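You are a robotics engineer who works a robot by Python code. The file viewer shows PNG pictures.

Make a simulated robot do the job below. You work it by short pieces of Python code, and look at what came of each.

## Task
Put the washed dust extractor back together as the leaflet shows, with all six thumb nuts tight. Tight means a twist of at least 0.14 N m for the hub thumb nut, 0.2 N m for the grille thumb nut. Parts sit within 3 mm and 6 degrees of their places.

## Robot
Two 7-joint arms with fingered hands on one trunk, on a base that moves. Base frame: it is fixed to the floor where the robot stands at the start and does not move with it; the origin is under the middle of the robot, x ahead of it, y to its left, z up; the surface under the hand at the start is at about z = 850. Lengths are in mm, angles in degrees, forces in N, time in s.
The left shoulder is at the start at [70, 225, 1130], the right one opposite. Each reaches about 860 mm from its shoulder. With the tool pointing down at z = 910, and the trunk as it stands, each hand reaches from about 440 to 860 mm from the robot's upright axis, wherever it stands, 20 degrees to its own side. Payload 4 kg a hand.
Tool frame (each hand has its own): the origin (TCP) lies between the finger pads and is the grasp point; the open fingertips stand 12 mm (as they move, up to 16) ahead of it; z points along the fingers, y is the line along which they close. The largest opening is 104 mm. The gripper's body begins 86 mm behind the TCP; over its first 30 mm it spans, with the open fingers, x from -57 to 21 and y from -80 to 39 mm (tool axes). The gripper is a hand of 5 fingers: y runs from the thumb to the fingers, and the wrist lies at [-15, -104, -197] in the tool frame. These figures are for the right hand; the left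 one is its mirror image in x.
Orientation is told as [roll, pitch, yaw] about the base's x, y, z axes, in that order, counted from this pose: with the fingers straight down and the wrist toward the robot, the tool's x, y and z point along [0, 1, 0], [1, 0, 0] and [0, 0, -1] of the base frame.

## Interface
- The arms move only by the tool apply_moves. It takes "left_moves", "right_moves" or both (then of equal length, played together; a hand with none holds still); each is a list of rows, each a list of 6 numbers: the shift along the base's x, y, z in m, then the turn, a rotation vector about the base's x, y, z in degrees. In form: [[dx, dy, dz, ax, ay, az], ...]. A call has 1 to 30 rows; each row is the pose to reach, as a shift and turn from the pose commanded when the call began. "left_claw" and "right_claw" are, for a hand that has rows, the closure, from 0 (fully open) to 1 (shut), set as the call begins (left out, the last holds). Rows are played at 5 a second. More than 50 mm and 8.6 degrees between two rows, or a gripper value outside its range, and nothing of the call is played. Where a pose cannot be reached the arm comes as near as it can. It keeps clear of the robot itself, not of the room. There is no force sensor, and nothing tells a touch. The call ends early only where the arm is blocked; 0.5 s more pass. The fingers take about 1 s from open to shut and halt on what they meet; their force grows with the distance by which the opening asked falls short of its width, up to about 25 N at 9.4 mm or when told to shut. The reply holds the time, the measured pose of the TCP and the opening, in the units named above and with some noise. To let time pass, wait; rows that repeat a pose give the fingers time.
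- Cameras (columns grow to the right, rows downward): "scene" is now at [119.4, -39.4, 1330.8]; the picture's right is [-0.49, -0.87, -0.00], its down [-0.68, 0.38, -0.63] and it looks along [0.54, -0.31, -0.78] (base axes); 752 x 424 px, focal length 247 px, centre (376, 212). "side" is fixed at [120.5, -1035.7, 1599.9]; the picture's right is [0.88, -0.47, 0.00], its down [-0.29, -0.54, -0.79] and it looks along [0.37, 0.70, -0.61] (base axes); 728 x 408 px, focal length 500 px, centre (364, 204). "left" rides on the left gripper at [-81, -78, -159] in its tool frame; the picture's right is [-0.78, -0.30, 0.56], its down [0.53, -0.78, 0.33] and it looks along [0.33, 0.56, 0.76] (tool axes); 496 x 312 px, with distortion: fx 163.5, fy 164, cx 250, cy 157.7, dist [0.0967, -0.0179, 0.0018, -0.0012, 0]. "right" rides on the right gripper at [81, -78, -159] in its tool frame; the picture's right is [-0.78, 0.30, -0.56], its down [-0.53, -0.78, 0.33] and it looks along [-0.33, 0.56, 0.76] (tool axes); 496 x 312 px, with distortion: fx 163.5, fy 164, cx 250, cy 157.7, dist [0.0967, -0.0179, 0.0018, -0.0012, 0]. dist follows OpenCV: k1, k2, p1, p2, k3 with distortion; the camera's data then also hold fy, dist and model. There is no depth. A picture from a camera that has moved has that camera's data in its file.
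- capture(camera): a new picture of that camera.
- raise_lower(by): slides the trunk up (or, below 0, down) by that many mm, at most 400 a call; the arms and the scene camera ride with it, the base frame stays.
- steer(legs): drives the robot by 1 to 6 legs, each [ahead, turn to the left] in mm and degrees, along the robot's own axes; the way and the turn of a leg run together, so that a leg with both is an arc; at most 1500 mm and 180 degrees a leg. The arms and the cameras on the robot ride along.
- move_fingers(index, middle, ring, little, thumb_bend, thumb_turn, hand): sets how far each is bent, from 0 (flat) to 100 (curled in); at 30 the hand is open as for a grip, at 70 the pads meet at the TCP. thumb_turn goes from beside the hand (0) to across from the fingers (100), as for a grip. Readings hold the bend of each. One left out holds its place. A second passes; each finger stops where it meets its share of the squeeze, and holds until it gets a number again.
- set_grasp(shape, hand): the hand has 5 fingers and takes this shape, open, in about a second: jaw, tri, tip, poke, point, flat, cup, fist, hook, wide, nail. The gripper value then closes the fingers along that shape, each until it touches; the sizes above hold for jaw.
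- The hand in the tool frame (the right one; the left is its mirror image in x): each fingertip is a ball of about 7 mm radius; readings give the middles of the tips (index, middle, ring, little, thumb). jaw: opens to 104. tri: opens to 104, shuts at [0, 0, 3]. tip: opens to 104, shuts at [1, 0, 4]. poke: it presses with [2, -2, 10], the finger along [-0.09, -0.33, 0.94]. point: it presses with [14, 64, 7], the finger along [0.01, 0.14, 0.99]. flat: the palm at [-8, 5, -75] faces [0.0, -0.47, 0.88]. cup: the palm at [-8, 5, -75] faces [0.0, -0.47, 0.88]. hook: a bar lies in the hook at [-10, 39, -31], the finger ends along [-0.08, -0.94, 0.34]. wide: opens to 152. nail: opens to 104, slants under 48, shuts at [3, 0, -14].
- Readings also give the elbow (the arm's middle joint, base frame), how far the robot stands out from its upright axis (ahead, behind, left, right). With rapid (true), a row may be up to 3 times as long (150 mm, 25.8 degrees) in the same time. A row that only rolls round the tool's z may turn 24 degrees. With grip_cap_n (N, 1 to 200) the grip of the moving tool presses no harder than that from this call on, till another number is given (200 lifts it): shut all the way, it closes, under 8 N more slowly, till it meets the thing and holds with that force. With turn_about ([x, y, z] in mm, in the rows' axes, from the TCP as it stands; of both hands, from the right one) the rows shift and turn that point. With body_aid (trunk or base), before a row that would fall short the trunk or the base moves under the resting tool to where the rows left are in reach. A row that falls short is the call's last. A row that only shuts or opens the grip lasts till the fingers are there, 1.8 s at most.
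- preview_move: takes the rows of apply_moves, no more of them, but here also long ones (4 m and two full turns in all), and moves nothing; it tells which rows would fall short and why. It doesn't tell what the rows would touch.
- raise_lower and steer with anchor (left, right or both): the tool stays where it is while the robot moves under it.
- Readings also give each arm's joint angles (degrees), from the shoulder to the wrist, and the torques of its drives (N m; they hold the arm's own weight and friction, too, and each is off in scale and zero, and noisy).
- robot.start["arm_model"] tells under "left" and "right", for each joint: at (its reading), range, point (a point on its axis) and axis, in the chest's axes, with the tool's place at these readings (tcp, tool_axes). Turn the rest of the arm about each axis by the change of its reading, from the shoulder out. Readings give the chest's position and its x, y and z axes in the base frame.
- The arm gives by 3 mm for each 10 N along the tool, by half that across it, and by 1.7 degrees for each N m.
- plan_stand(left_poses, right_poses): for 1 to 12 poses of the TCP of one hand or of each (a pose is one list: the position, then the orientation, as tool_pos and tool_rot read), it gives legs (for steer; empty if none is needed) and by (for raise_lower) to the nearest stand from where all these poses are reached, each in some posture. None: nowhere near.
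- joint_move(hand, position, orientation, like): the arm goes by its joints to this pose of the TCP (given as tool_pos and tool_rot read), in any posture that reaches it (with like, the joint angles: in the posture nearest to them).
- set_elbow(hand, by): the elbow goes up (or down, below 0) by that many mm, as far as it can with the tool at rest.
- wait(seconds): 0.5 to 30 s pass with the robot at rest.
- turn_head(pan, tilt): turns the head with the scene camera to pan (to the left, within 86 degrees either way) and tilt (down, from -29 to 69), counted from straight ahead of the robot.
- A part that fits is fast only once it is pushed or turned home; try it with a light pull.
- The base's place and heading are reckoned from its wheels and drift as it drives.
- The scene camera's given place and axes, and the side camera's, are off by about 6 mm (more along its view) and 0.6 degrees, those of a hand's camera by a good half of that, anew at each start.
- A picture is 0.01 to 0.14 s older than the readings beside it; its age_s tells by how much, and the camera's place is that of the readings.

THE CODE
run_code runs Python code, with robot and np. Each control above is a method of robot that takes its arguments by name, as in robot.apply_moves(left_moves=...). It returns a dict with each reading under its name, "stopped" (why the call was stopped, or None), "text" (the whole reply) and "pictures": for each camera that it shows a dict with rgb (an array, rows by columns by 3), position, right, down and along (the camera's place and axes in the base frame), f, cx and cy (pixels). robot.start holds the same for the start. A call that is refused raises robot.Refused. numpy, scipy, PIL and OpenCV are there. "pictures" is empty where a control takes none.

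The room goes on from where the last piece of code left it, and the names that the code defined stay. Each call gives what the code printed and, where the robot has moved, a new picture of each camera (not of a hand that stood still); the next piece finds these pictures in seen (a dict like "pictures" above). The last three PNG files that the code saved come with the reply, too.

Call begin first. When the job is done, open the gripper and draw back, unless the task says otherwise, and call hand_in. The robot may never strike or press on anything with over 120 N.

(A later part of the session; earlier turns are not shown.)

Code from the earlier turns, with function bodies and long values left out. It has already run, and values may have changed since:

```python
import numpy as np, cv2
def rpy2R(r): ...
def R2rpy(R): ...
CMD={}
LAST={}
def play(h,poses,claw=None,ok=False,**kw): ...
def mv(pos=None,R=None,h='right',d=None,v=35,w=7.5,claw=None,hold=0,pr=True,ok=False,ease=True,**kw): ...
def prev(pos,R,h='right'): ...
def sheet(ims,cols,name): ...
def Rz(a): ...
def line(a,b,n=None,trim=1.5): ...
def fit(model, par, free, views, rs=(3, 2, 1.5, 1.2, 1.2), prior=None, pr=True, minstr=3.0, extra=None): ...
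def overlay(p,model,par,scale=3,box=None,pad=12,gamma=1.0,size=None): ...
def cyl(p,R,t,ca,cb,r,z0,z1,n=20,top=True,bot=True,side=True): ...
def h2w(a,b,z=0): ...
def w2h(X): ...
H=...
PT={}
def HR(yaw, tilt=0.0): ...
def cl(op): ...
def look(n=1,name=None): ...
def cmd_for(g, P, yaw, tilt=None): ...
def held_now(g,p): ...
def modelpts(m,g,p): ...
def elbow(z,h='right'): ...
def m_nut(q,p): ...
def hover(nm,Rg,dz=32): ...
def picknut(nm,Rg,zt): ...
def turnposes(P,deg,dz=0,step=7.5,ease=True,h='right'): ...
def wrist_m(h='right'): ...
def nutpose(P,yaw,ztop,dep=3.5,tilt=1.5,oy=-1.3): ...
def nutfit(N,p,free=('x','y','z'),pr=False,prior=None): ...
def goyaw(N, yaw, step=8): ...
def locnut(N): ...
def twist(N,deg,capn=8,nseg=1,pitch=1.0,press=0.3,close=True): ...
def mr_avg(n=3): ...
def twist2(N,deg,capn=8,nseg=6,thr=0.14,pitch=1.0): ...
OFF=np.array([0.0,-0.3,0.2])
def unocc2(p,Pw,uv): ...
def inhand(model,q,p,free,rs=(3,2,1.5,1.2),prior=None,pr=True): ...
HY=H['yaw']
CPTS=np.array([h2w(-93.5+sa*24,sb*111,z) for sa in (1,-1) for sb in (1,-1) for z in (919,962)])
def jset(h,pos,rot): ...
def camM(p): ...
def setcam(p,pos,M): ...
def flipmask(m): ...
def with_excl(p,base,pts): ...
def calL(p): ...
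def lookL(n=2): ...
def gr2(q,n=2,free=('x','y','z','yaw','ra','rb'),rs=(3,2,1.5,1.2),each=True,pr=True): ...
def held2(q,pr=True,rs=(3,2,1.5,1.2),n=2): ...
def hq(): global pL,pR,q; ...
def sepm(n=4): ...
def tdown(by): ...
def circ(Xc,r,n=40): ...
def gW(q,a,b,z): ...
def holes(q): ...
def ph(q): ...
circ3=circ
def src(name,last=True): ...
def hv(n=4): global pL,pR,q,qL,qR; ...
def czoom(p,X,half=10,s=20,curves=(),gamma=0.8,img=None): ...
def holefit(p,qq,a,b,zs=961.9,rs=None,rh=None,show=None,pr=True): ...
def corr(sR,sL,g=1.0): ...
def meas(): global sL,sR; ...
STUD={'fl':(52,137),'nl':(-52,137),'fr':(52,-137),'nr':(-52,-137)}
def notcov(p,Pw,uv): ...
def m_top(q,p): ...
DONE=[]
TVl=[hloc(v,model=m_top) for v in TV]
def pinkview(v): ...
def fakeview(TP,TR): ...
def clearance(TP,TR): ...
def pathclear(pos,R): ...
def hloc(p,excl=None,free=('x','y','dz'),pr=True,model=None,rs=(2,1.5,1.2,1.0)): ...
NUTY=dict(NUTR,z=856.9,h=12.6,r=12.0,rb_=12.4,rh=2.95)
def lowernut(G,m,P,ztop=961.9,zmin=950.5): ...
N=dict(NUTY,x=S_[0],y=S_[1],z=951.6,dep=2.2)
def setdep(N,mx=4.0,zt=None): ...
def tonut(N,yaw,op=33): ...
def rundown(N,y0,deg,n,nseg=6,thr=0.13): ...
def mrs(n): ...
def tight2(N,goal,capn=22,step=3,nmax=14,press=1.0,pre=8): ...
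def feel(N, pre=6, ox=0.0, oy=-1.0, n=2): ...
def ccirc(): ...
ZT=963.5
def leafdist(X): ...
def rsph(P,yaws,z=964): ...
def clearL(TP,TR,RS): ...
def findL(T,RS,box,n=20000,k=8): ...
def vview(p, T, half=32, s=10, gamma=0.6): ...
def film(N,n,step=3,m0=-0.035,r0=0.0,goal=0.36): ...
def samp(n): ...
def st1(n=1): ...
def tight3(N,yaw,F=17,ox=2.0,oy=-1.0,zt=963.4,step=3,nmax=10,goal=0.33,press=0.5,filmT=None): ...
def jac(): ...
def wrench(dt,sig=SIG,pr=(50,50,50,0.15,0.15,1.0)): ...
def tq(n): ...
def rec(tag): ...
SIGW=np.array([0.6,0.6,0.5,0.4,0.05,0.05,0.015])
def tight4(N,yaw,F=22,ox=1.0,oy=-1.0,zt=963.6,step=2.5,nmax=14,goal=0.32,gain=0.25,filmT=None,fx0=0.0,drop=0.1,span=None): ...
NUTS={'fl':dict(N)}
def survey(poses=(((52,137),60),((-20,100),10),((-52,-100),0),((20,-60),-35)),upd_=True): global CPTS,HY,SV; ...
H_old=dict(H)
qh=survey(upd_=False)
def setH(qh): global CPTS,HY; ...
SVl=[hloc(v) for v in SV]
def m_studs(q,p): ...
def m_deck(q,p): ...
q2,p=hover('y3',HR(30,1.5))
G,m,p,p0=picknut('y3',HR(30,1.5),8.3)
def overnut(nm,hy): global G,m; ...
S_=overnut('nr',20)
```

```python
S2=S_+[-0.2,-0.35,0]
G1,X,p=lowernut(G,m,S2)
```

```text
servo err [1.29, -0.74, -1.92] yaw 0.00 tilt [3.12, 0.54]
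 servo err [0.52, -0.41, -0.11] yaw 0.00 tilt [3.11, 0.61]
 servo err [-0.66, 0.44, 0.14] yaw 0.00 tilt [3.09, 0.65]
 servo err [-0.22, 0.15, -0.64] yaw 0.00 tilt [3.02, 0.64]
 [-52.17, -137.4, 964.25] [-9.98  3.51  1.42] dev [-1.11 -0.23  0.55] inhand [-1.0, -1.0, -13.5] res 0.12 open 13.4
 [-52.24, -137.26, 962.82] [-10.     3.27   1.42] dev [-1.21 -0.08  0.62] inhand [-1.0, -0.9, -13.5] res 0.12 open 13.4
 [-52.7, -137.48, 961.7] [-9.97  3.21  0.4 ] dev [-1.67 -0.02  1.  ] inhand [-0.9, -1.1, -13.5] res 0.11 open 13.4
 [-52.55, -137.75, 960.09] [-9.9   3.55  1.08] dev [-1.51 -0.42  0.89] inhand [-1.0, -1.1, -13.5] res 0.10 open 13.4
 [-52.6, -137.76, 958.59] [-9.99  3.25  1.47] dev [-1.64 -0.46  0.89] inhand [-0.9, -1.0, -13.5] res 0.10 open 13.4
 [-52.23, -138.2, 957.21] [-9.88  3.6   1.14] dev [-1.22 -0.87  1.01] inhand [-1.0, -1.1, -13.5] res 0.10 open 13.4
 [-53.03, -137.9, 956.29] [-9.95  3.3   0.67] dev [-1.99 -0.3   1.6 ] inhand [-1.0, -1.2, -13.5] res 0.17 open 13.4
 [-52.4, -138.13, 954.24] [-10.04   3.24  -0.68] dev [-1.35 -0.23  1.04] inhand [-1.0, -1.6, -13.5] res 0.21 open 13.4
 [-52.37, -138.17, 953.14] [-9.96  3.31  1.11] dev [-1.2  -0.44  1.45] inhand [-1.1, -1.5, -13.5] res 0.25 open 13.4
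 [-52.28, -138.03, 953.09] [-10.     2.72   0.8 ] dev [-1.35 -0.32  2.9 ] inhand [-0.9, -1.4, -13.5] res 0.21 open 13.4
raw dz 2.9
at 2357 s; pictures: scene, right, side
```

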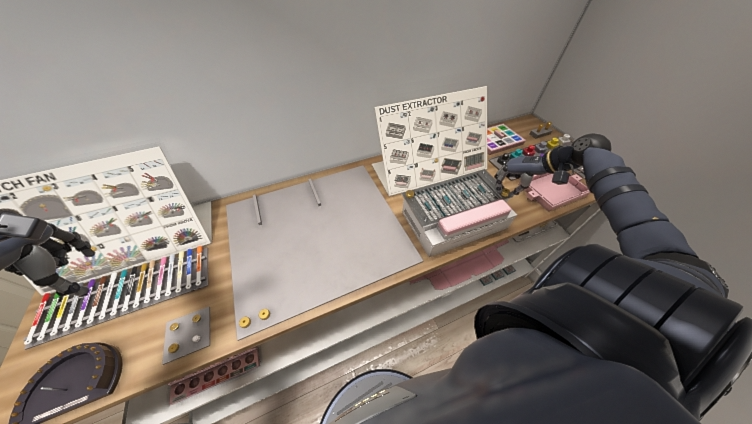

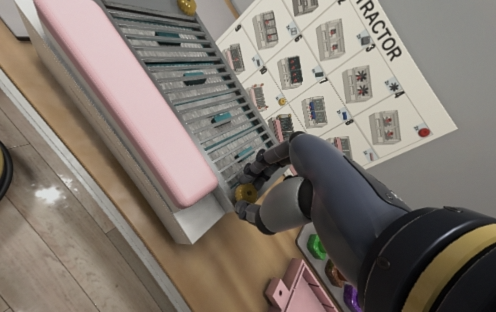

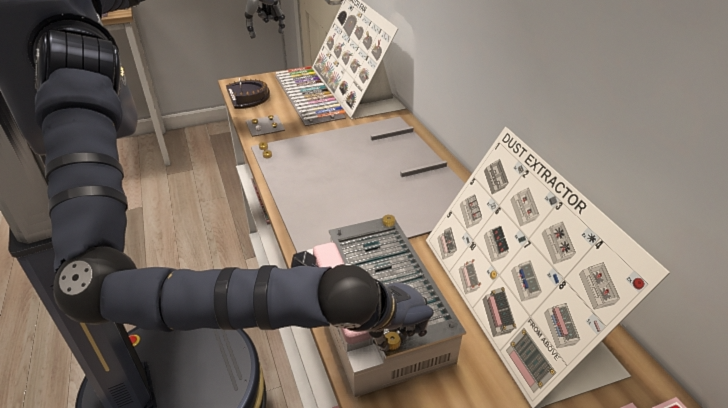

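```python
OFF[:]=[-1.3,-0.3,0.8]
def setdep(N,mx=4.0,zt=None): N['dep']=float(min(mx,N['z']+N['h']+3.4-(zt or ZT)))
ZT=963.9
mv(d=(0,0,1.3),v=2,pr=False)
X=h2w(-52.3,-137.7,0); N=dict(NUTY,x=X[0],y=X[1],z=953.1,dep=2.5)
twist(N,-50,close=False,nseg=2,press=0.0)
mv(claw=cl(31),pr=False,hold=1); pa=locnut(N); setdep(N)
for y in (70,55,40,-50,-70,-90,-110):
    c,R=nutpose((N['x'],N['y']),y,N['z']+N['h'],3); print(y,prev(c,R)[:130].replace('\n','|'))
print(LAST['right_joint angles'],LAST['chest position'])
qn=nutfit(N,[pa],prior=dict(x=1,y=1,z=0.5),pr=True); print(w2h((qn['x'],qn['y'],qn['z'])), pa['TP']-CMD['right'][0])
```

```text
Mr [-0.0, 0.03, 0.01] op [13.4, 13.3, 13.3] drz [0.1, -0.2] dev [-1.45  0.81  2.73] q [-28, 50, 41, 99, 47, -64, 14]
70 every row is in reach|right fingertips at the last pose, as now bent (base frame): [[377.0, -612.0, 963.0], [394.0, -618.0, 963.0]
55 every row is in reach|right fingertips at the last pose, as now bent (base frame): [[384.0, -612.0, 963.0], [398.0, -623.0, 963.0]
40 every row is in reach|right fingertips at the last pose, as now bent (base frame): [[390.0, -615.0, 963.0], [401.0, -629.0, 963.0]
-50 every row is in reach|right fingertips at the last pose, as now bent (base frame): [[399.0, -649.0, 963.0], [386.0, -660.0, 963.0]
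-70 every row is in reach|right fingertips at the last pose, as now bent (base frame): [[394.0, -655.0, 963.0], [377.0, -662.0, 963.0]
-90 every row is in reach|right fingertips at the last pose, as now bent (base frame): [[386.0, -660.0, 963.0], [368.0, -660.0, 963.0]
-110 every row is in reach|right fingertips at the last pose, as now bent (base frame): [[378.0, -662.0, 963.0], [361.0, -655.0, 963.0]
[-27.4, 50.1, 41.1, 99.1, 47.3, -63.7, 14.1] [-0.2, -0.8, 1298.2]
x=378.40(0.14) y=-637.23(0.32) z=953.01(0.44) n 46 res 0.23
[ -51.37 -137.72  953.01] [-0.76 -0.21  0.94]
at 2362 s; pictures: scene, right, side
```

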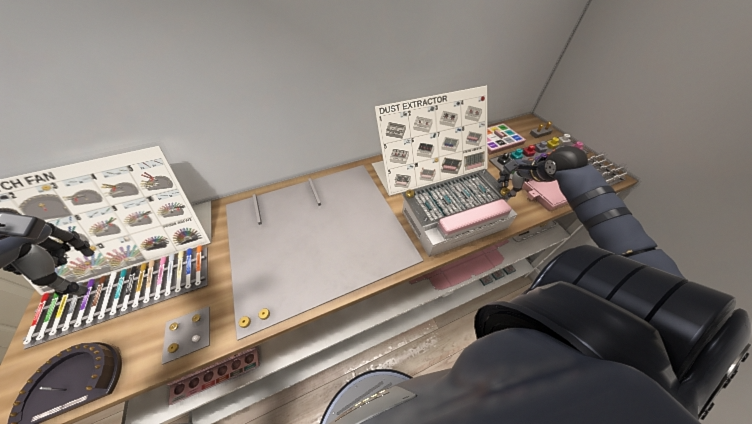

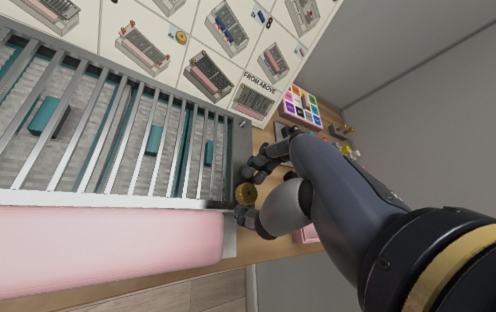

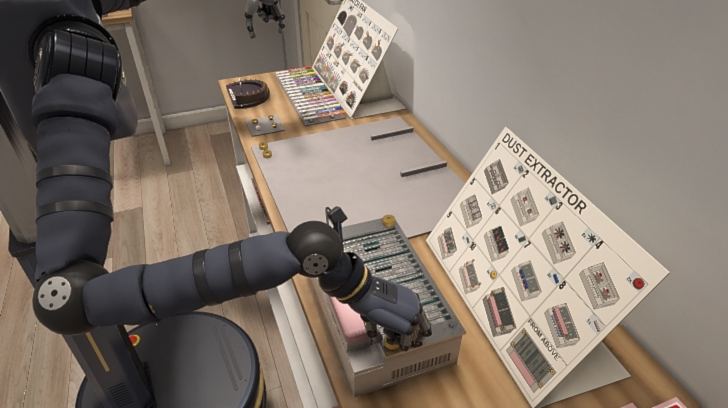

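```python
def rew2(N,y0,op=32):
    mv(claw=cl(op),pr=False,hold=1); pa=locnut(N); ea=pa['TP']-CMD['right'][0]; setdep(N); goyaw(N,y0); pb=locnut(N); eb=pb['TP']-CMD['right'][0]
    OFF[:]=0.7*OFF+0.3*(ea+eb)/2
    q=nutfit(N,[pa,pb],prior=dict(x=1,y=1,z=1)); s='nut %s res %.2f OFF %s'%(np.round(w2h((q['x'],q['y'],q['z'])),1).tolist(),q['_res'],np.round(OFF,1))
    if q['_res']<0.36 and np.linalg.norm([q[k]-N[k] for k in 'xyz'])<2.5:
        for k in 'xyz': N[k]+=0.5*(q[k]-N[k])
    else: s+=' REJ'
    N['z']=max(N['z'],950.2); setdep(N); print(s,end='')
def rundown(N,y0,deg,n,nseg=3,thr=0.12):
    for i in range(n):
        rew2(N,y0)
        hit=twist2(N,deg,nseg=nseg,thr=thr)
        if hit: print('HIT at yaw',LAST['right_tool_rot'][2]); return True
    return False
N.update(x=(N['x']+qn['x'])/2,y=(N['y']+qn['y'])/2)
hit=rundown(N,50,-85,7); print(LAST['right_joint angles'],LAST['chest position'])
```

```text
nut [-51.8, -137.4, 953.4] res 0.24 OFF [-1.1 -0.1  0.8]   Mr [-0.01, 0.02, 0.0, 0.06] op 15.8 yaw -35.2
nut [-52.0, -137.7, 953.2] res 0.29 OFF [-1.  -0.   0.6]   Mr [-0.06, -0.05, -0.04, 0.03] op 15.4 yaw -35.2
nut [-52.0, -137.8, 952.7] res 0.37 OFF [-0.9 -0.   0.3] REJ   Mr [0.02, 0.03, -0.07, 0.05] op 16.2 yaw -35.3
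nut [-52.1, -137.5, 952.9] res 0.32 OFF [-0.9  0.   0.5]   Mr [-0.06, -0.01, -0.08, 0.04] op 18.4 yaw -35.1
nut [-52.1, -137.7, 952.7] res 0.34 OFF [-0.9  0.   0.6]   Mr [-0.02, -0.07, -0.06, 0.05] op 18.8 yaw -35.3
nut [-51.8, -137.7, 952.5] res 0.35 OFF [-1.1 -0.   0.4]   Mr [0.03, 0.01, 0.02, 0.02] op 16.6 yaw -35.2
nut [-52.1, -137.6, 952.1] res 0.32 OFF [-1.2 -0.1 -0. ]   Mr [-0.02, 0.14] op 15.1 yaw 21.9
HIT at yaw 21.9
[-35.6, 67.8, 35.8, 75.1, 105.8, -60.2, -59.7] [-0.0, -0.7, 1300.2]
at 2432 s; pictures: scene, right, side
```

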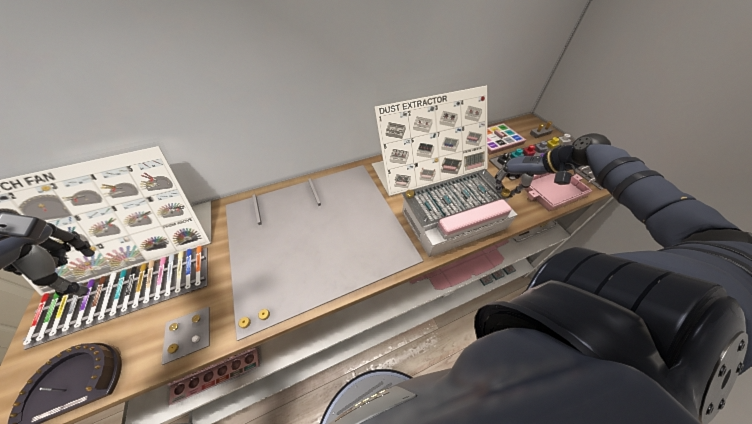

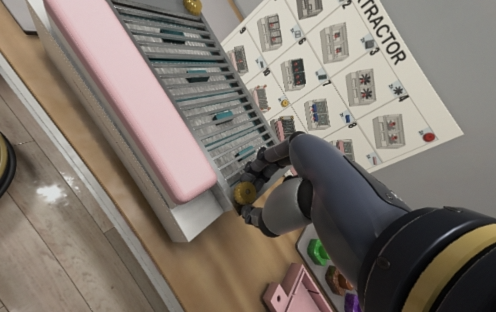

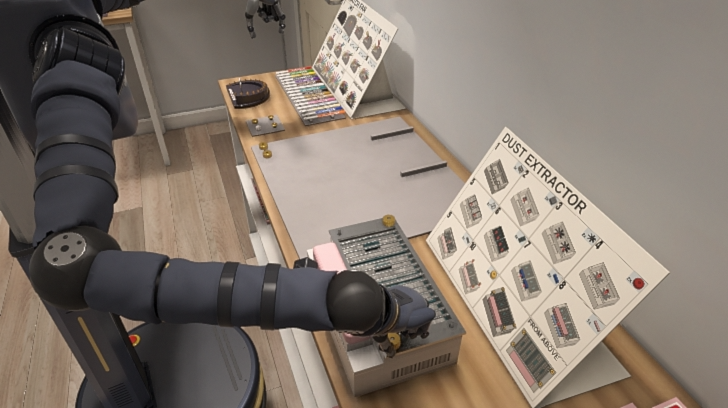

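```python
A=tq(5); print(LAST['right_tool_pos'],LAST['right_fingertips']); mv(claw=cl(32),pr=False,hold=1); B=tq(5); print(wrench(A-B,SIGW,(50,50,50,0.05,0.05,1.0))[0],LAST['right_tool_pos'],CMD['right'][0])
hit=rundown(N,50,-85,2,nseg=5,thr=0.2); print(LAST['right_joint angles'],LAST['chest position'])
```

```text
[380.4, -638.8, 962.4] [[9.1, 12.9, 3.4], [-9.1, 11.1, 4.1], [-25.7, -4.1, -65.8], [-36.4, -7.0, -71.0], [-9.3, -20.3, 2.2]]
[ 5.15 -1.31 -1.56  0.   -0.    0.18] [378.6, -636.5, 963.4] [ 380.02 -636.57  963.69]
nut [-51.5, -136.8, 950.9] res 0.37 OFF [-1. -0.  0.] REJ   Mr [-0.0, 0.05, -0.06, -0.07, -0.06, -0.06] op 17.2 yaw -35.1
nut [-52.0, -137.6, 952.0] res 0.34 OFF [-0.9 -0.  -0. ]   Mr [-0.01, 0.04, -0.04, 0.05, 0.05, 0.01] op 17.3 yaw -35.1
[-43.0, 60.0, 40.9, 100.3, 48.4, -53.5, 32.3] [-0.7, 1.0, 1299.1]
at 2463 s; pictures: scene, right, side
```

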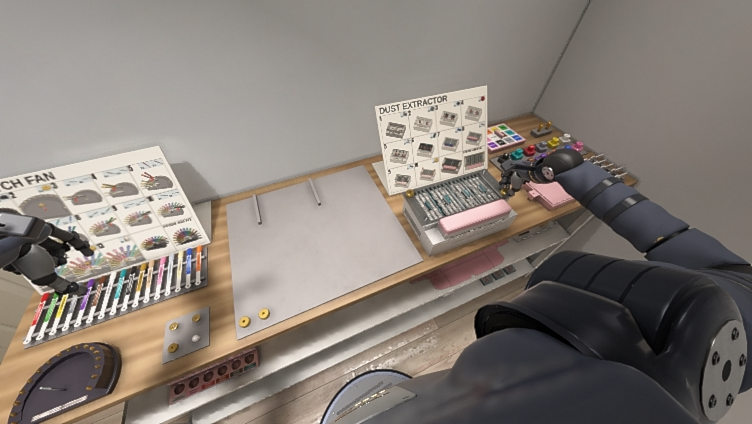

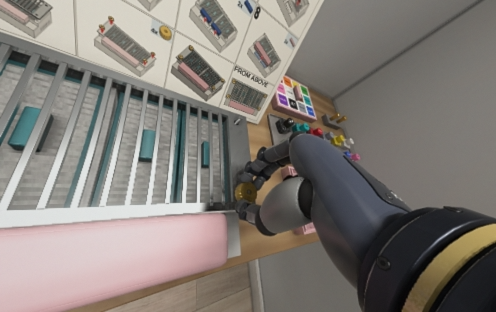

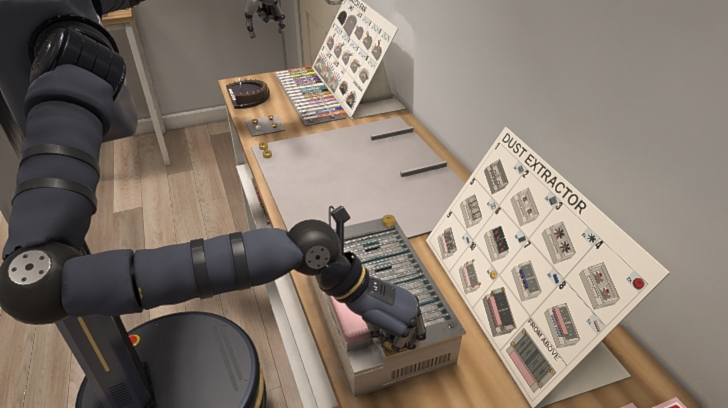

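```python
ZT=964.7
def twist3(N,deg,capn=8,nseg=3,thr=0.12,pitch=1.0):
    mv(claw=1.0,grip_cap_n=capn,pr=False); out=[wrist_m()[1]]; hit=False; zs=[]
    for k in range(nseg):
        d=deg/nseg; play('right',turnposes((N['x']-OFF[0],N['y']-OFF[1]),d,dz=d/360*pitch,step=8)); t=wrist_m()[1]; zs.append(LAST['right_tool_pos'][2])
        if t>thr-0.04: t=mr_avg(3)
        out.append(t)
        if t>thr: hit=True; break
        N['z']+=d/360*pitch
    T=LAST['right_fingertips']
    print('  Mr',np.round(out,2).tolist(),'z',zs,[T[i][:2] for i in (0,1,4)]); return hit
def rundown(N,y0,deg,n,nseg=3,thr=0.11):
    for i in range(n):
        rew2(N,y0)
        if twist3(N,deg,nseg=nseg,thr=thr): print('HIT at yaw',LAST['right_tool_rot'][2]); return True
    return False
hit=rundown(N,50,-85,6,nseg=4); print(LAST['right_joint angles'],LAST['chest position'])
```

```text
nut [-52.0, -137.8, 951.4] res 0.32 OFF [-0.9 -0.1 -0.1]  Mr [-0.01, -0.05, 0.01, 0.04, 0.06] z [965.3, 965.5, 965.5, 965.6] [[10.3, 13.6], [-9.1, 13.5], [-0.1, -18.3]]
nut [-51.7, -137.4, 951.2] res 0.28 OFF [-1.  -0.1 -0.1]  Mr [-0.06, 0.0, -0.01, -0.08, 0.05] z [965.5, 965.5, 966.0, 966.0] [[9.2, 13.7], [-8.2, 12.1], [0.4, -19.1]]
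nut [-51.6, -137.8, 950.9] res 0.30 OFF [-1.  -0.1 -0.2]  Mr [-0.05, -0.04, 0.03, 0.04, -0.04] z [964.5, 965.5, 965.9, 965.0] [[10.0, 12.7], [-9.1, 12.2], [0.2, -19.7]]
nut [-52.1, -137.4, 951.0] res 0.39 OFF [-1.  -0.1 -0.1] REJ  Mr [-0.02, 0.05, 0.03, -0.06, 0.01] z [965.7, 965.7, 964.4, 964.3] [[9.1, 12.2], [-8.0, 13.5], [-0.1, -18.6]]
nut [-52.0, -137.8, 950.4] res 0.36 OFF [-0.7 -0.1 -0.3]  Mr [-0.06, -0.04, -0.03, 0.09, 0.01] z [964.7, 964.6, 964.6, 964.9] [[9.5, 11.3], [-9.4, 11.9], [-1.5, -18.7]]
nut [-52.2, -137.5, 951.0] res 0.36 OFF [-0.6 -0.2 -0.5]  Mr [-0.04, 0.05, 0.12] z [964.8, 965.0] [[9.2, 11.5], [-9.5, 13.2], [-2.4, -19.1]]
HIT at yaw 7.6
[-45.9, 66.4, 41.9, 83.4, 98.5, -49.6, -40.0] [0.2, 0.6, 1301.9]
at 2529 s; pictures: scene, right, side
```

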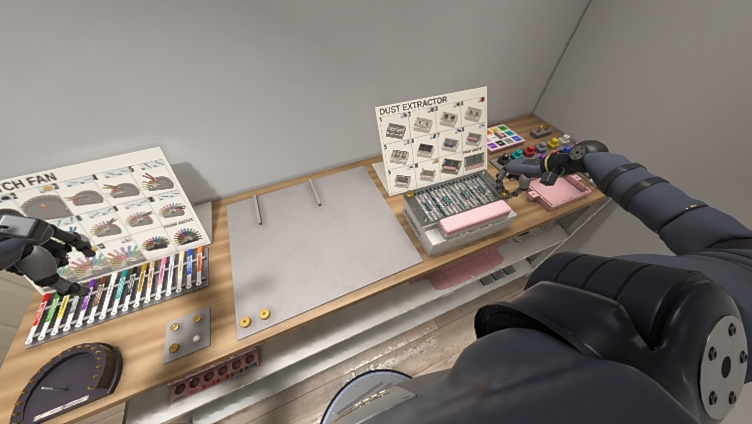

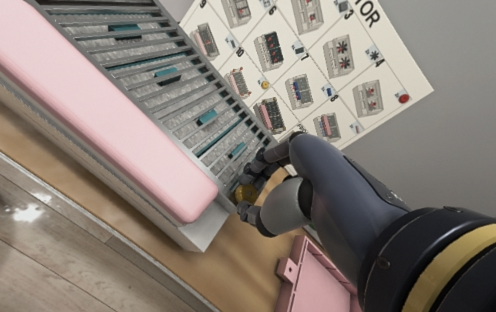

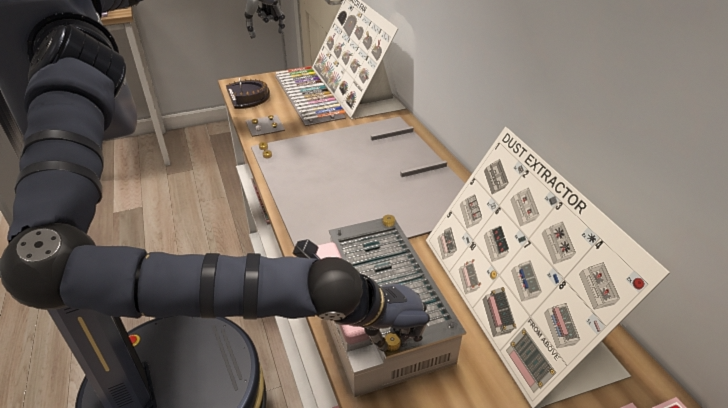

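```python
rew2(N,45); print()
tight4(N,45,F=24,ox=1.0,zt=964.0,nmax=22,step=3,goal=0.32,gain=0.08,drop=9)
```

```text
nut [-51.7, -137.3, 950.0] res 0.32 OFF [-0.6  0.1 -0.4]
closed [ 4.31 -2.45 -0.36  0.01  0.    0.01] [1.8, -2.6, 14.7] z 962.8
 0 T 0.06 F [2.3, -2.9, -1.6] sx -0.3 z 963.4 [[8.8, 10.4], [-7.8, 9.9], [-1.2, -16.4]]
 1 T 0.10 F [2.6, -2.2, -2.0] sx -0.5 z 964.4 [[8.8, 10.4], [-9.5, 9.5], [-2.3, -16.5]]
 2 T 0.18 F [3.5, -1.9, -1.7] sx -0.7 z 963.3 [[8.0, 11.0], [-8.9, 10.1], [-2.3, -16.5]]
 3 T 0.21 F [3.0, -0.4, -1.3] sx -1.0 z 963.2 [[8.0, 11.0], [-8.9, 10.1], [-2.3, -16.5]]
 4 T 0.23 F [2.6, -2.4, -1.8] sx -1.3 z 963.3 [[8.0, 11.0], [-8.9, 10.1], [-1.5, -15.9]]
 5 T 0.22 F [2.1, -1.6, -1.7] sx -1.5 z 963.9 [[8.0, 11.0], [-8.9, 10.1], [-1.5, -15.9]]
 6 T 0.23 F [1.3, -1.4, -3.1] sx -1.6 z 963.8 [[8.0, 11.0], [-8.9, 10.1], [0.3, -16.7]]
 7 T 0.24 F [2.3, -1.9, -3.2] sx -1.7 z 964.4 [[8.0, 11.0], [-9.3, 8.9], [0.0, -16.3]]
 8 T 0.25 F [1.2, -1.4, -2.1] sx -1.9 z 964.4 [[8.0, 11.0], [-9.3, 8.9], [-0.3, -16.1]]
 9 T 0.29 F [2.8, -2.7, -2.0] sx -2.0 z 963.8 [[8.0, 11.0], [-7.9, 9.4], [0.3, -16.6]]
10 T 0.22 F [0.2, -2.3, -2.6] sx -2.3 z 963.4 [[8.0, 11.0], [-9.0, 9.5], [-2.1, -16.9]]
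11 T 0.13 F [7.0, 0.5, -0.9] sx -2.3 z 964.1 [[10.0, 13.5], [-10.4, -5.2], [3.2, -16.0]]
12 T -0.06 F [6.6, 3.2, -0.1] sx -2.8 z 962.4 [[9.8, 14.3], [-10.0, -4.7], [0.9, -13.8]]
13 T 0.02 F [5.1, 4.7, 0.5] sx -3.4 z 962.3 [[9.8, 14.3], [-10.0, -4.7], [0.5, -14.7]]
14 T 0.09 F [2.3, 3.0, -2.8] sx -3.8 z 963.3 [[7.4, 13.8], [-10.0, -4.7], [-0.6, -13.5]]
RELEASE w [ 2.65  3.08 -1.95  0.01 -0.01  0.09] peak 0.29 yaw 0.0
at 2572 s; pictures: scene, right, side
```

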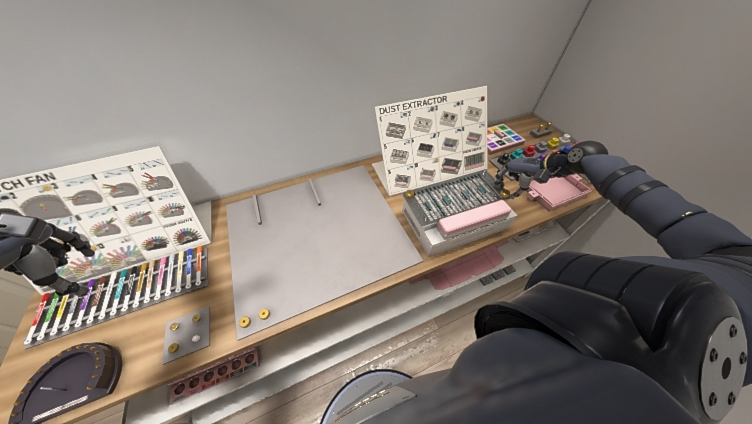

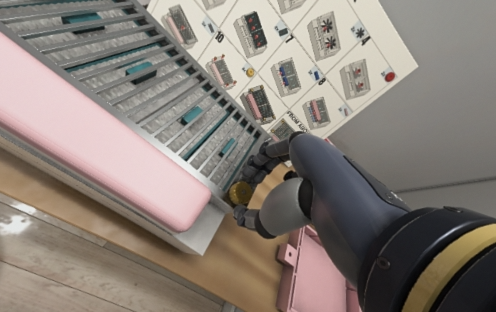

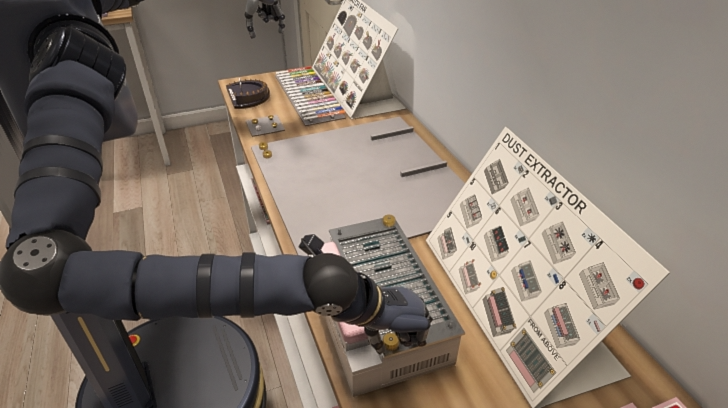

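```python
def recentre(N,yaw,zt=964.2):
    mv(claw=cl(34),pr=False,hold=1); setdep(N,zt=zt)
    for i in range(2):
        if i: goyaw(N,yaw)
        es=[]
        for j in range(1+i):
            p=look(1); p=hloc(p,modelpts(m_nut,N,p),pr=False,rs=(4,3,2,1.5,1.2)); p=hloc(p,modelpts(m_nut,N,p),pr=False); es.append(p['TP']-CMD['right'][0])
        e=np.mean(es,0); OFF[:2]=e[:2]; OFF[2]=0.5*OFF[2]+0.5*e[2]
        q=nutfit(N,[p],free=('x','y'),prior=dict(x=1,y=1)); print('OFF',np.round(OFF,1),'nut-N',np.round([q['x']-N['x'],q['y']-N['y']],1),'res %.2f'%q['_res'])
    goyaw(N,yaw)
recentre(N,45)
tight4(N,45,F=24,ox=0.3,zt=964.2,nmax=24,step=3,goal=0.31,gain=0.04,drop=9)
```

```text
OFF [ 1.3 -0.4 -0.2] nut-N [-0.5  0.3] res 0.27
OFF [-0.  -0.2 -0.1] nut-N [-1.2  0.7] res 0.27
closed [ 0.61  1.12 -0.81 -0.    0.   -0.03] [1.8, -0.0, 16.2] z 964.2
 0 T -0.02 F [-2.1, 1.8, -0.2] sx -0.0 z 963.1 [[9.0, 13.4], [-8.4, 12.4], [-1.3, -14.9]]
 1 T -0.07 F [-2.3, 1.5, -1.2] sx 0.1 z 963.1 [[9.0, 13.4], [-8.4, 12.4], [-1.8, -15.2]]
 2 T 0.04 F [-2.2, 1.3, -0.7] sx 0.2 z 963.1 [[9.9, 12.0], [-8.4, 12.4], [-1.8, -15.2]]
 3 T 0.10 F [-2.4, 1.0, -1.1] sx 0.2 z 963.1 [[9.2, 12.9], [-8.4, 12.4], [-3.1, -14.7]]
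 4 T 0.06 F [-0.7, 1.4, -1.2] sx 0.3 z 964.9 [[10.4, 12.2], [-10.3, 10.8], [-1.8, -15.6]]
 5 T 0.13 F [1.3, 1.7, -0.6] sx 0.4 z 964.9 [[5.6, 13.6], [-10.2, 10.6], [-1.8, -15.6]]
 6 T 0.15 F [2.8, 1.4, -0.8] sx 0.3 z 963.2 [[8.3, 13.4], [-7.6, 12.2], [-1.8, -15.6]]
 7 T 0.22 F [2.2, 0.9, -2.1] sx 0.2 z 963.2 [[8.7, 14.1], [-8.6, 10.8], [-2.3, -14.0]]
 8 T 0.24 F [5.0, 0.4, -2.8] sx 0.1 z 963.9 [[6.9, 14.0], [-10.0, 9.1], [-1.1, -15.0]]
 9 T 0.25 F [6.9, 1.9, -1.1] sx -0.1 z 964.8 [[9.9, 14.0], [-8.8, 8.1], [-0.7, -13.1]]
10 T 0.25 F [6.7, 2.9, -0.7] sx -0.4 z 963.1 [[8.1, 14.4], [-8.5, 8.3], [-2.0, -13.1]]
11 T 0.05 F [10.1, 4.4, -0.2] sx -0.6 z 962.7 [[6.9, 15.6], [-8.6, -0.6], [2.8, -12.2]]
RELEASE w [ 9.29  3.93  0.39  0.01 -0.01  0.03] peak 0.25 yaw 8.9
at 2613 s; pictures: scene, right, side
```

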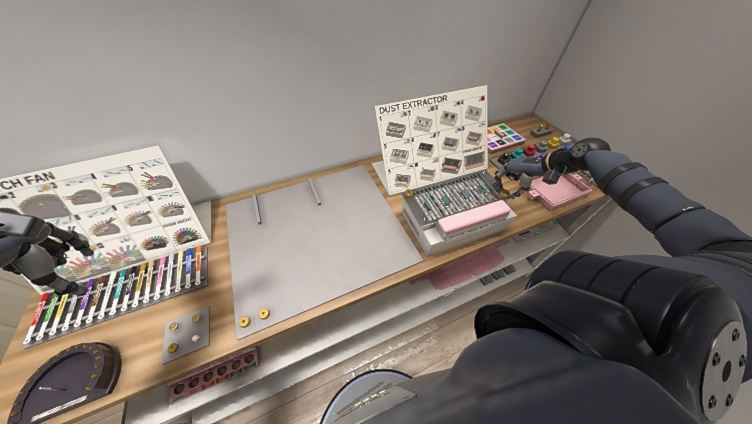

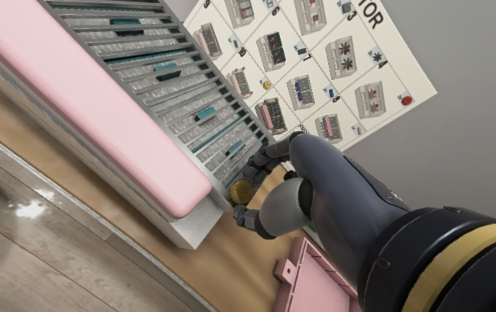

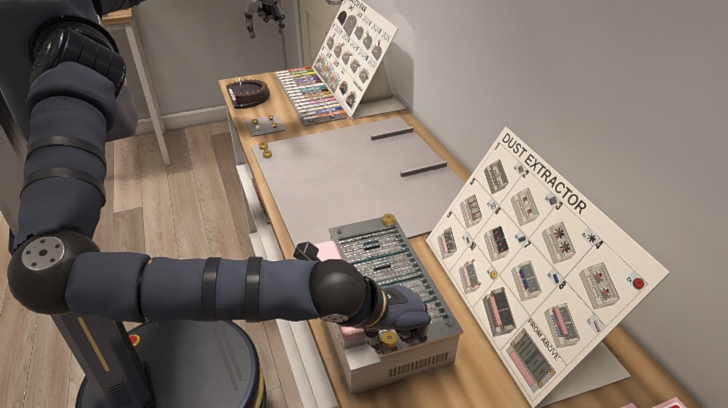

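```python
def relnut(N,rel0):
    p=look(1); X=p['TP']+p['TR']@np.array([rel0[0],rel0[1],0]); q=fit(m_nut,dict(N,x=X[0],y=X[1],z=p['TP'][2]-13.6),['x','y','z'],[p],rs=(3,2,1.5,1.2),pr=False,prior=dict(x=3,y=3,z=0.3),extra=unocc2)
    return (p['TR'].T@(np.array([q['x'],q['y'],q['z']+9.5])-p['TP']))[:2],q['_res']
def tight5(N,yaw,F=24,ox=-0.5,oy=-1.0,zt=964.4,step=3,nmax=22,goal=0.31,gain=0.45,span=None,pre=True):
    if pre: recentre(N,yaw,zt)
    setdep(N,zt=zt); span=span or step*nmax; ys=[yaw-span,yaw-span/2,yaw]; tb=[]
    for y in ys: goyaw(N,y); tb.append(tq(4))
    co=np.polyfit(ys,np.array(tb),2); base=lambda y:co[0]*y*y+co[1]*y+co[2]
    cc,R=nutpose((N['x'],N['y']),yaw,N['z']+N['h'],N['dep'],oy=oy); mv(cc-R@[ox,0,0],R,pr=False)
    def W(n):
        y=R2rpy(CMD['right'][1])[2]; return wrench(tq(n)-base(y),SIGW,(50,50,50,0.05,0.05,1.0))[0]
    mv(claw=1.0,grip_cap_n=F,pr=False,hold=2); w=W(2); rel,res=relnut(N,(ox,oy)); c=ccirc(); print('closed',w,c,np.round(rel,1),'z',LAST['right_tool_pos'][2])
    pk=0; P=np.array([N['x']-OFF[0],N['y']-OFF[1]]); sx=0
    for k in range(nmax):
        de=(0.5*c[0]+0.5*rel[0]) if res<0.4 and abs(rel[0]-c[0])<3 else c[0]
        dx=float(np.clip(gain*(de-ox),-0.9,0.9)); sx+=dx
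        dz=0.3 if LAST['right_tool_pos'][2]<zt-0.7 else 0
        ps=turnposes(P,-step,dz=dz,step=3); ps=[(a+b@[dx,0,0],b) for a,b in ps]; play('right',ps); P=P+(ps[-1][1]@[dx,0,0])[:2]; w=W(2)
        if w[5]>goal-0.04: w=W(4)
        c=ccirc(); rel,res=relnut(N,rel); T=LAST['right_fingertips']
        print('%2d T %.2f'%(k,w[5]),'F',np.round(w[:3],1).tolist(),'sx %.1f'%sx,'z',LAST['right_tool_pos'][2],'circ',c,'cam',np.round(rel,1).tolist(),'th',T[4][0])
        pk=max(pk,w[5])
        if w[5]>goal or c[2]<14.0 or abs(c[0])>6 or np.hypot(w[0],w[1])>8: break
    A=tq(6); zh=LAST['right_tool_pos'][2]; mv(claw=cl(34),pr=False,hold=1); B=tq(6); w=wrench(A-B,SIGW,(50,50,50,0.05,0.05,1.0))[0]
    print('RELEASE w',w,'peak %.2f'%pk,'yaw',LAST['right_tool_rot'][2],'z held',zh)
    return w[5],pk
print(src('unocc2')[-1][1])
tight5(N,45)
```

```text
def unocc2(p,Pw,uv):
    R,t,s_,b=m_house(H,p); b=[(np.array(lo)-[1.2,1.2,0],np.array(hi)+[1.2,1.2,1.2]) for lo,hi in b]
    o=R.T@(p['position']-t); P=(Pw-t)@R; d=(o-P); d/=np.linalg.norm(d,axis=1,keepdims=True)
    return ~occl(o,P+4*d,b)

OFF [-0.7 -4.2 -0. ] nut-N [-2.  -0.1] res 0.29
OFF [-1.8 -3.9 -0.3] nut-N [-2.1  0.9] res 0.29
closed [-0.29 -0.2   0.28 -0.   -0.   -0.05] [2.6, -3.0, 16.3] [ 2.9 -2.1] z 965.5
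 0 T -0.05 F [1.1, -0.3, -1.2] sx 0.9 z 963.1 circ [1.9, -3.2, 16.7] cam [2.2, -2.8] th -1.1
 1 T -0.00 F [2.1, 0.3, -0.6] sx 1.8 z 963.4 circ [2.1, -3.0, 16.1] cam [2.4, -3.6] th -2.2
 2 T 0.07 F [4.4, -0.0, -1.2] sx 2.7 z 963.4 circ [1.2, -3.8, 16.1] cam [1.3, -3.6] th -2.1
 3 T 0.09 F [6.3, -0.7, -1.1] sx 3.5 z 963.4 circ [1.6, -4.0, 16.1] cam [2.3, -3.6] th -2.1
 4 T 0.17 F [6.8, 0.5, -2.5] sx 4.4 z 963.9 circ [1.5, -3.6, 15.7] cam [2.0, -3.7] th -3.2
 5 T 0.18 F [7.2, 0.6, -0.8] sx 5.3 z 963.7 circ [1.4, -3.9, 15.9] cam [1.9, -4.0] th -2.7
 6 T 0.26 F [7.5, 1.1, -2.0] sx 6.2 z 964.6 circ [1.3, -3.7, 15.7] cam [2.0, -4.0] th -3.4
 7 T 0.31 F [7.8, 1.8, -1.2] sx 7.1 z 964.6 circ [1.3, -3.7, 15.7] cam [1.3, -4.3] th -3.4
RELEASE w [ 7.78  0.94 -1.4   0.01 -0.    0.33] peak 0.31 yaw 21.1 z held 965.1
at 2645 s; pictures: scene, right, side
```

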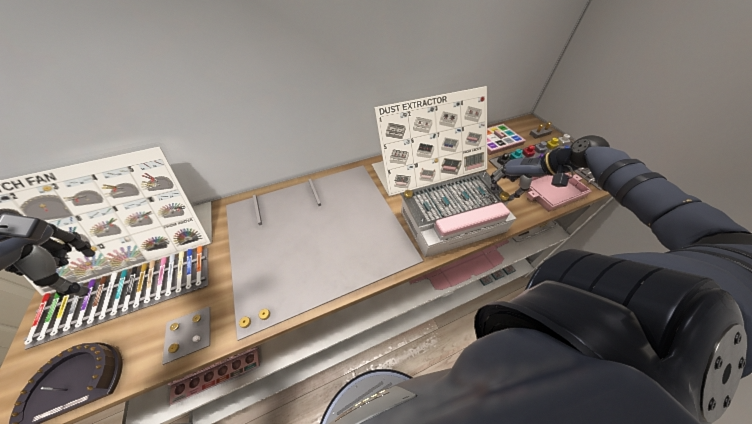

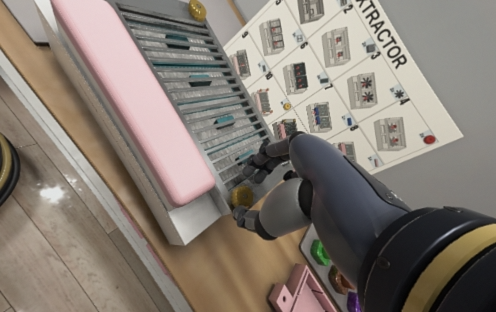

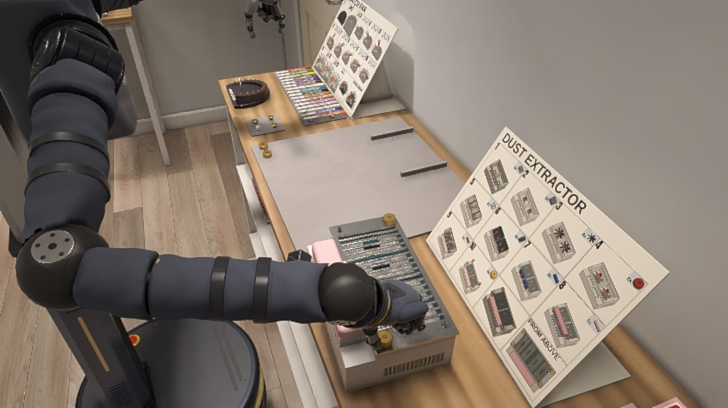

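```python
DONE.append('nr'); NUTS['nr']=dict(N); OFF[:]=[-0.8,-0.2,0]
mv(d=(0,0,10),v=6,pr=False); mv(d=(0,0,40),v=20,pr=False)
def survey(poses=(((-52,-100),0),((20,-60),-35),((-20,100),10),((52,137),60)),wide=True):
    global SV
    SV=[]
    for ab,y in poses:
        mv(h2w(*ab,1012),HR(y),pr=False,v=30); SV.append(look(2))
    best=None
    for dx,dy,dyaw in ([(0,0,0)]+([(-3,5,0),(-3,5,-1.5),(-3,5,1.5),(-6,9,-1.5),(0,4,-2.5)] if wide else [])):
        z=fit(m_top,dict(H,dz=0,x=H['x']+dx,y=H['y']+dy,yaw=H['yaw']+dyaw),['x','y','yaw','dz'],SV,rs=(5,4,3,2,1.5,1.2),pr=False,prior=dict(dz=0.7))
        sc=z['_n']/(z['_res']+0.1)
        if best is None or sc>best[0]: best=(sc,z)
    qh=best[1]; print('moved',np.round([qh['x']-H['x'],qh['y']-H['y'],qh['yaw']-H['yaw']],2),'total',np.round([qh['x']-H_old['x'],qh['y']-H_old['y'],qh['yaw']-H_old['yaw']],2),'dz %.2f n %d res %.2f'%(qh['dz'],qh['_n'],qh['_res']))
    return qh
qh=survey()
sheet([overlay(v,m_top,qh,size=800,gamma=0.8) for v in SV],2,'a.png')
```

```text
moved [-2.76  6.88 -2.62] total [-3.42  8.65 -1.93] dz 0.00 n 439 res 0.17
at 2655 s; pictures: scene, right, side, a.png
```

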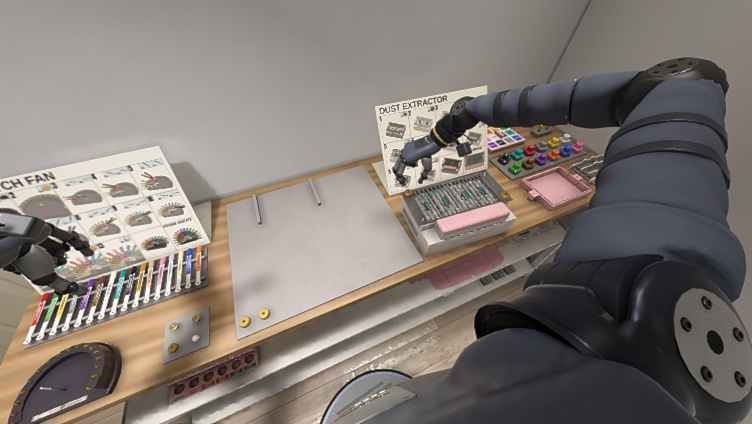

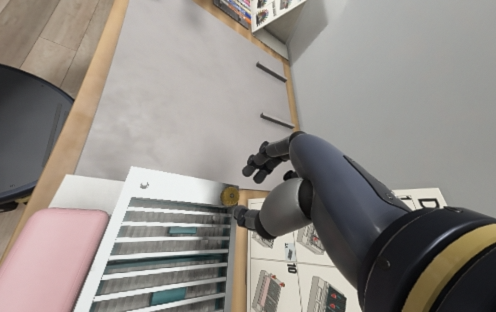

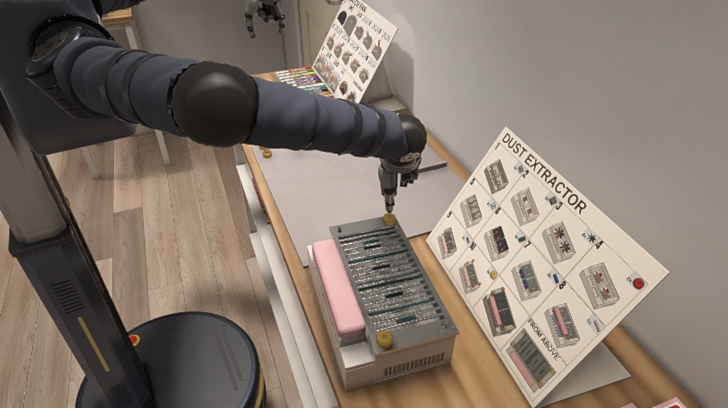

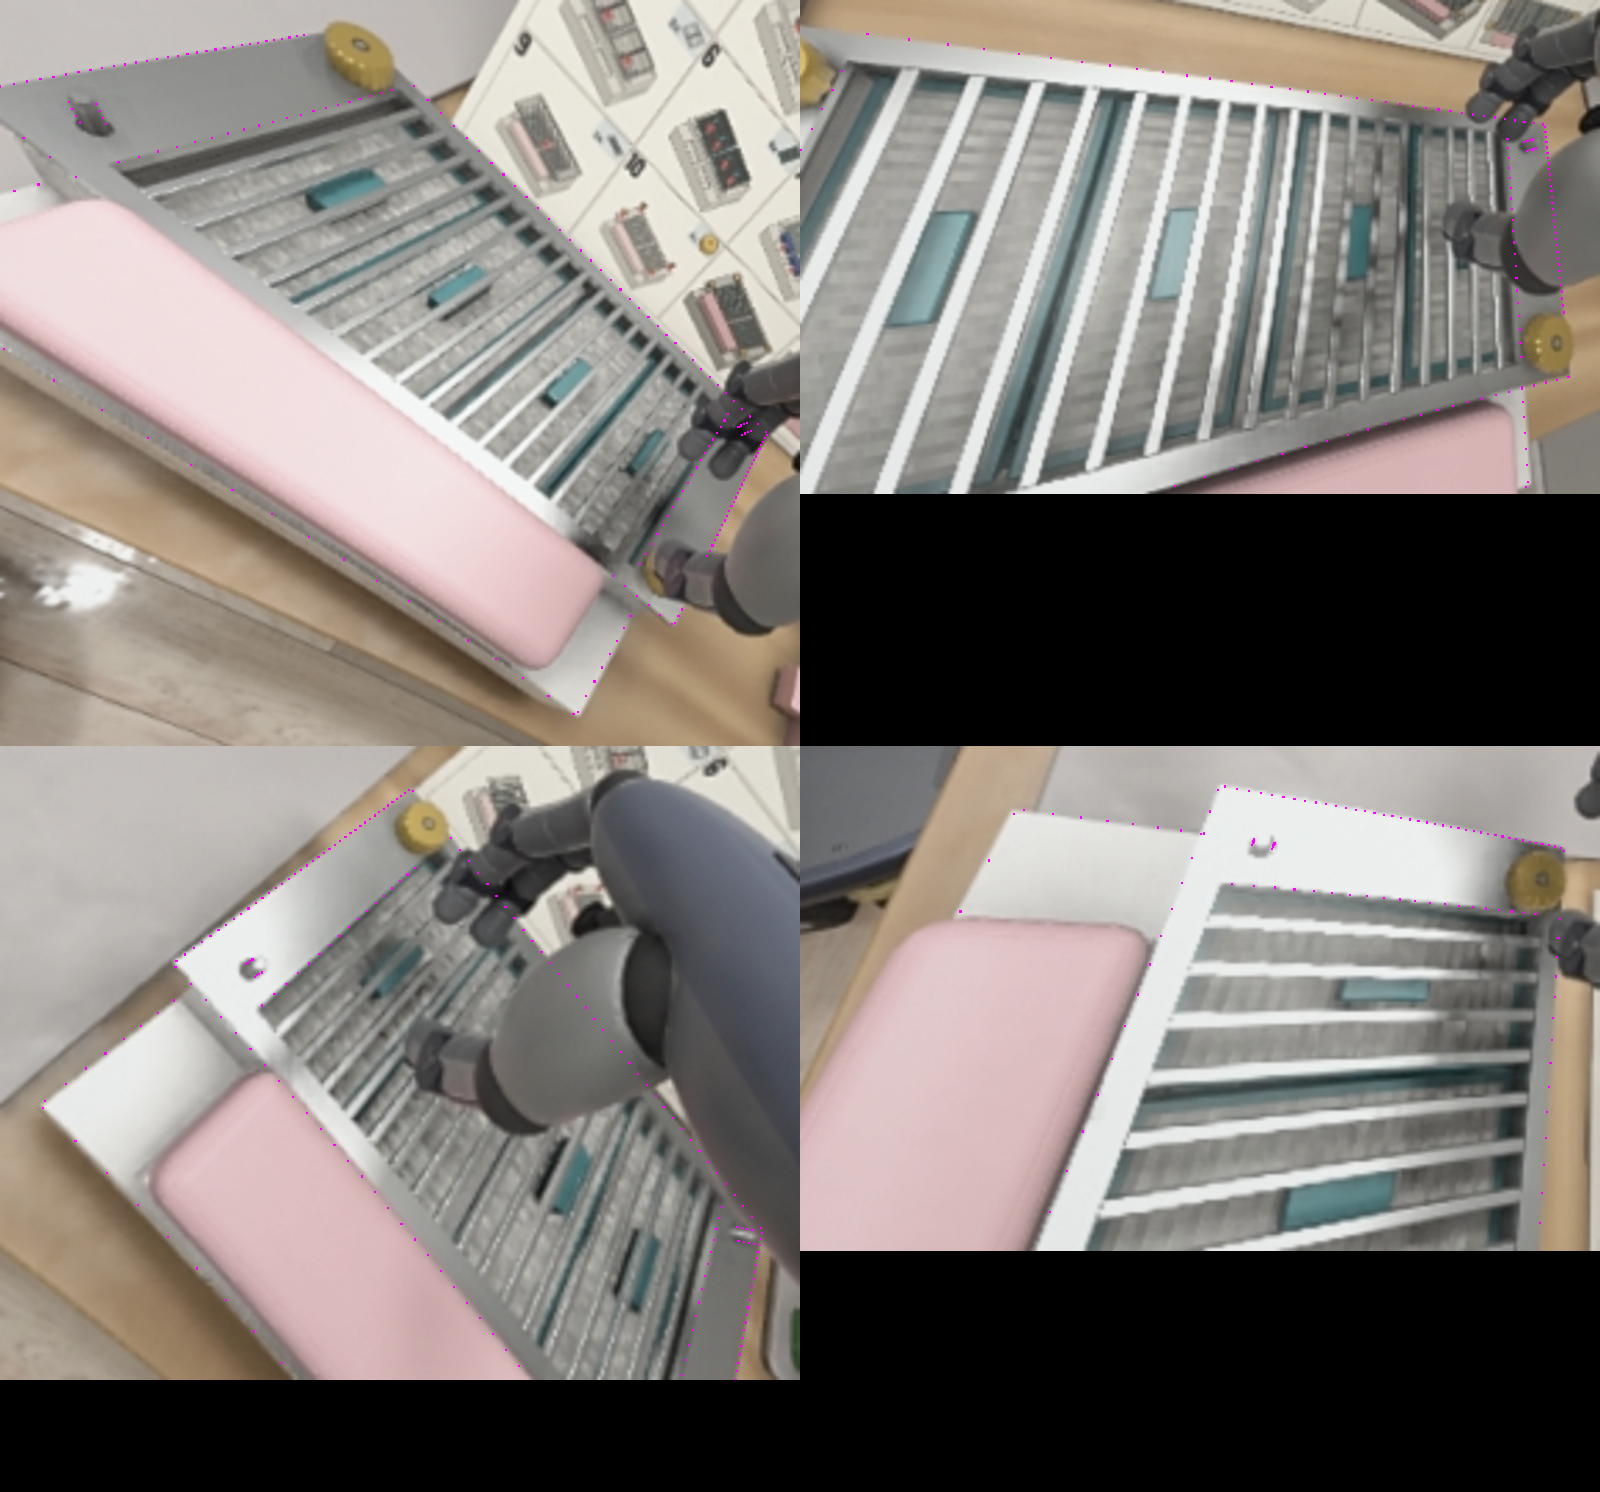

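```python
setH(qh)
def fixelbow():
    mv((505,-440,1045),HR(0),v=25,pr=False); elbow(1170)
    if LAST['right_elbow'][2]>1200: print('ELBOW STILL HIGH',LAST['right_joint angles'])
fixelbow()
jset('right',(505,-300,1045),(0,0,20)); OFF[:]=[0,-0.2,0.2]
for y in (30,50,70):
    print(y,prev((425.5,117.3,900),HR(y,1.5))[:150].replace('\n','|'),'//',prev((430,164,870),HR(y,1.5))[:150].replace('\n','|'))
```

```text
elbow [216.6, -447.6, 1494.5] r pos [ 503.3 -440.  1044.1] rot [-0.1, 0.0, -0.1] dev [-1.7  0.  -0.9] [-0.1  0.  -0.1] open 34.0 q [-33, 139, -16, 109, 148, 5, -12] 
ELBOW STILL HIGH [-33.0, 139.1, -16.0, 108.9, 148.5, 4.6, -11.9]
None [504.2, -297.9, 1045.3] [-0.2, 0.2, 19.8] [-38.2, 147.6, -2.9, 117.0, 150.7, 7.9, -19.1] [-1.0, 0.9, 1300.7]
30 right hand would fall short: row 1 (row 1: joint 2, 5 at its end (1 is at the shoulder); short by 425.0 mm and 10.0 degrees; another posture of the ar // right hand would fall short: row 1 (row 1: joint 2, 5 at its end (1 is at the shoulder); short by 480.0 mm and 10.0 degrees; another posture of the ar
50 right hand would fall short: row 1 (row 1: joint 2, 5 at its end (1 is at the shoulder); short by 413.0 mm and 28.0 degrees; another posture of the ar // right hand would fall short: row 1 (row 1: joint 2, 5 at its end (1 is at the shoulder); short by 469.0 mm and 28.0 degrees; another posture of the ar
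70 right hand would fall short: row 1 (row 1: joint 2, 5 at its end (1 is at the shoulder); short by 400.0 mm and 44.0 degrees; another posture of the ar // right hand would fall short: row 1 (row 1: joint 2, 5 at its end (1 is at the shoulder); short by 457.0 mm and 45.0 degrees; another posture of the ar
at 2659 s; pictures: scene, right, side
```

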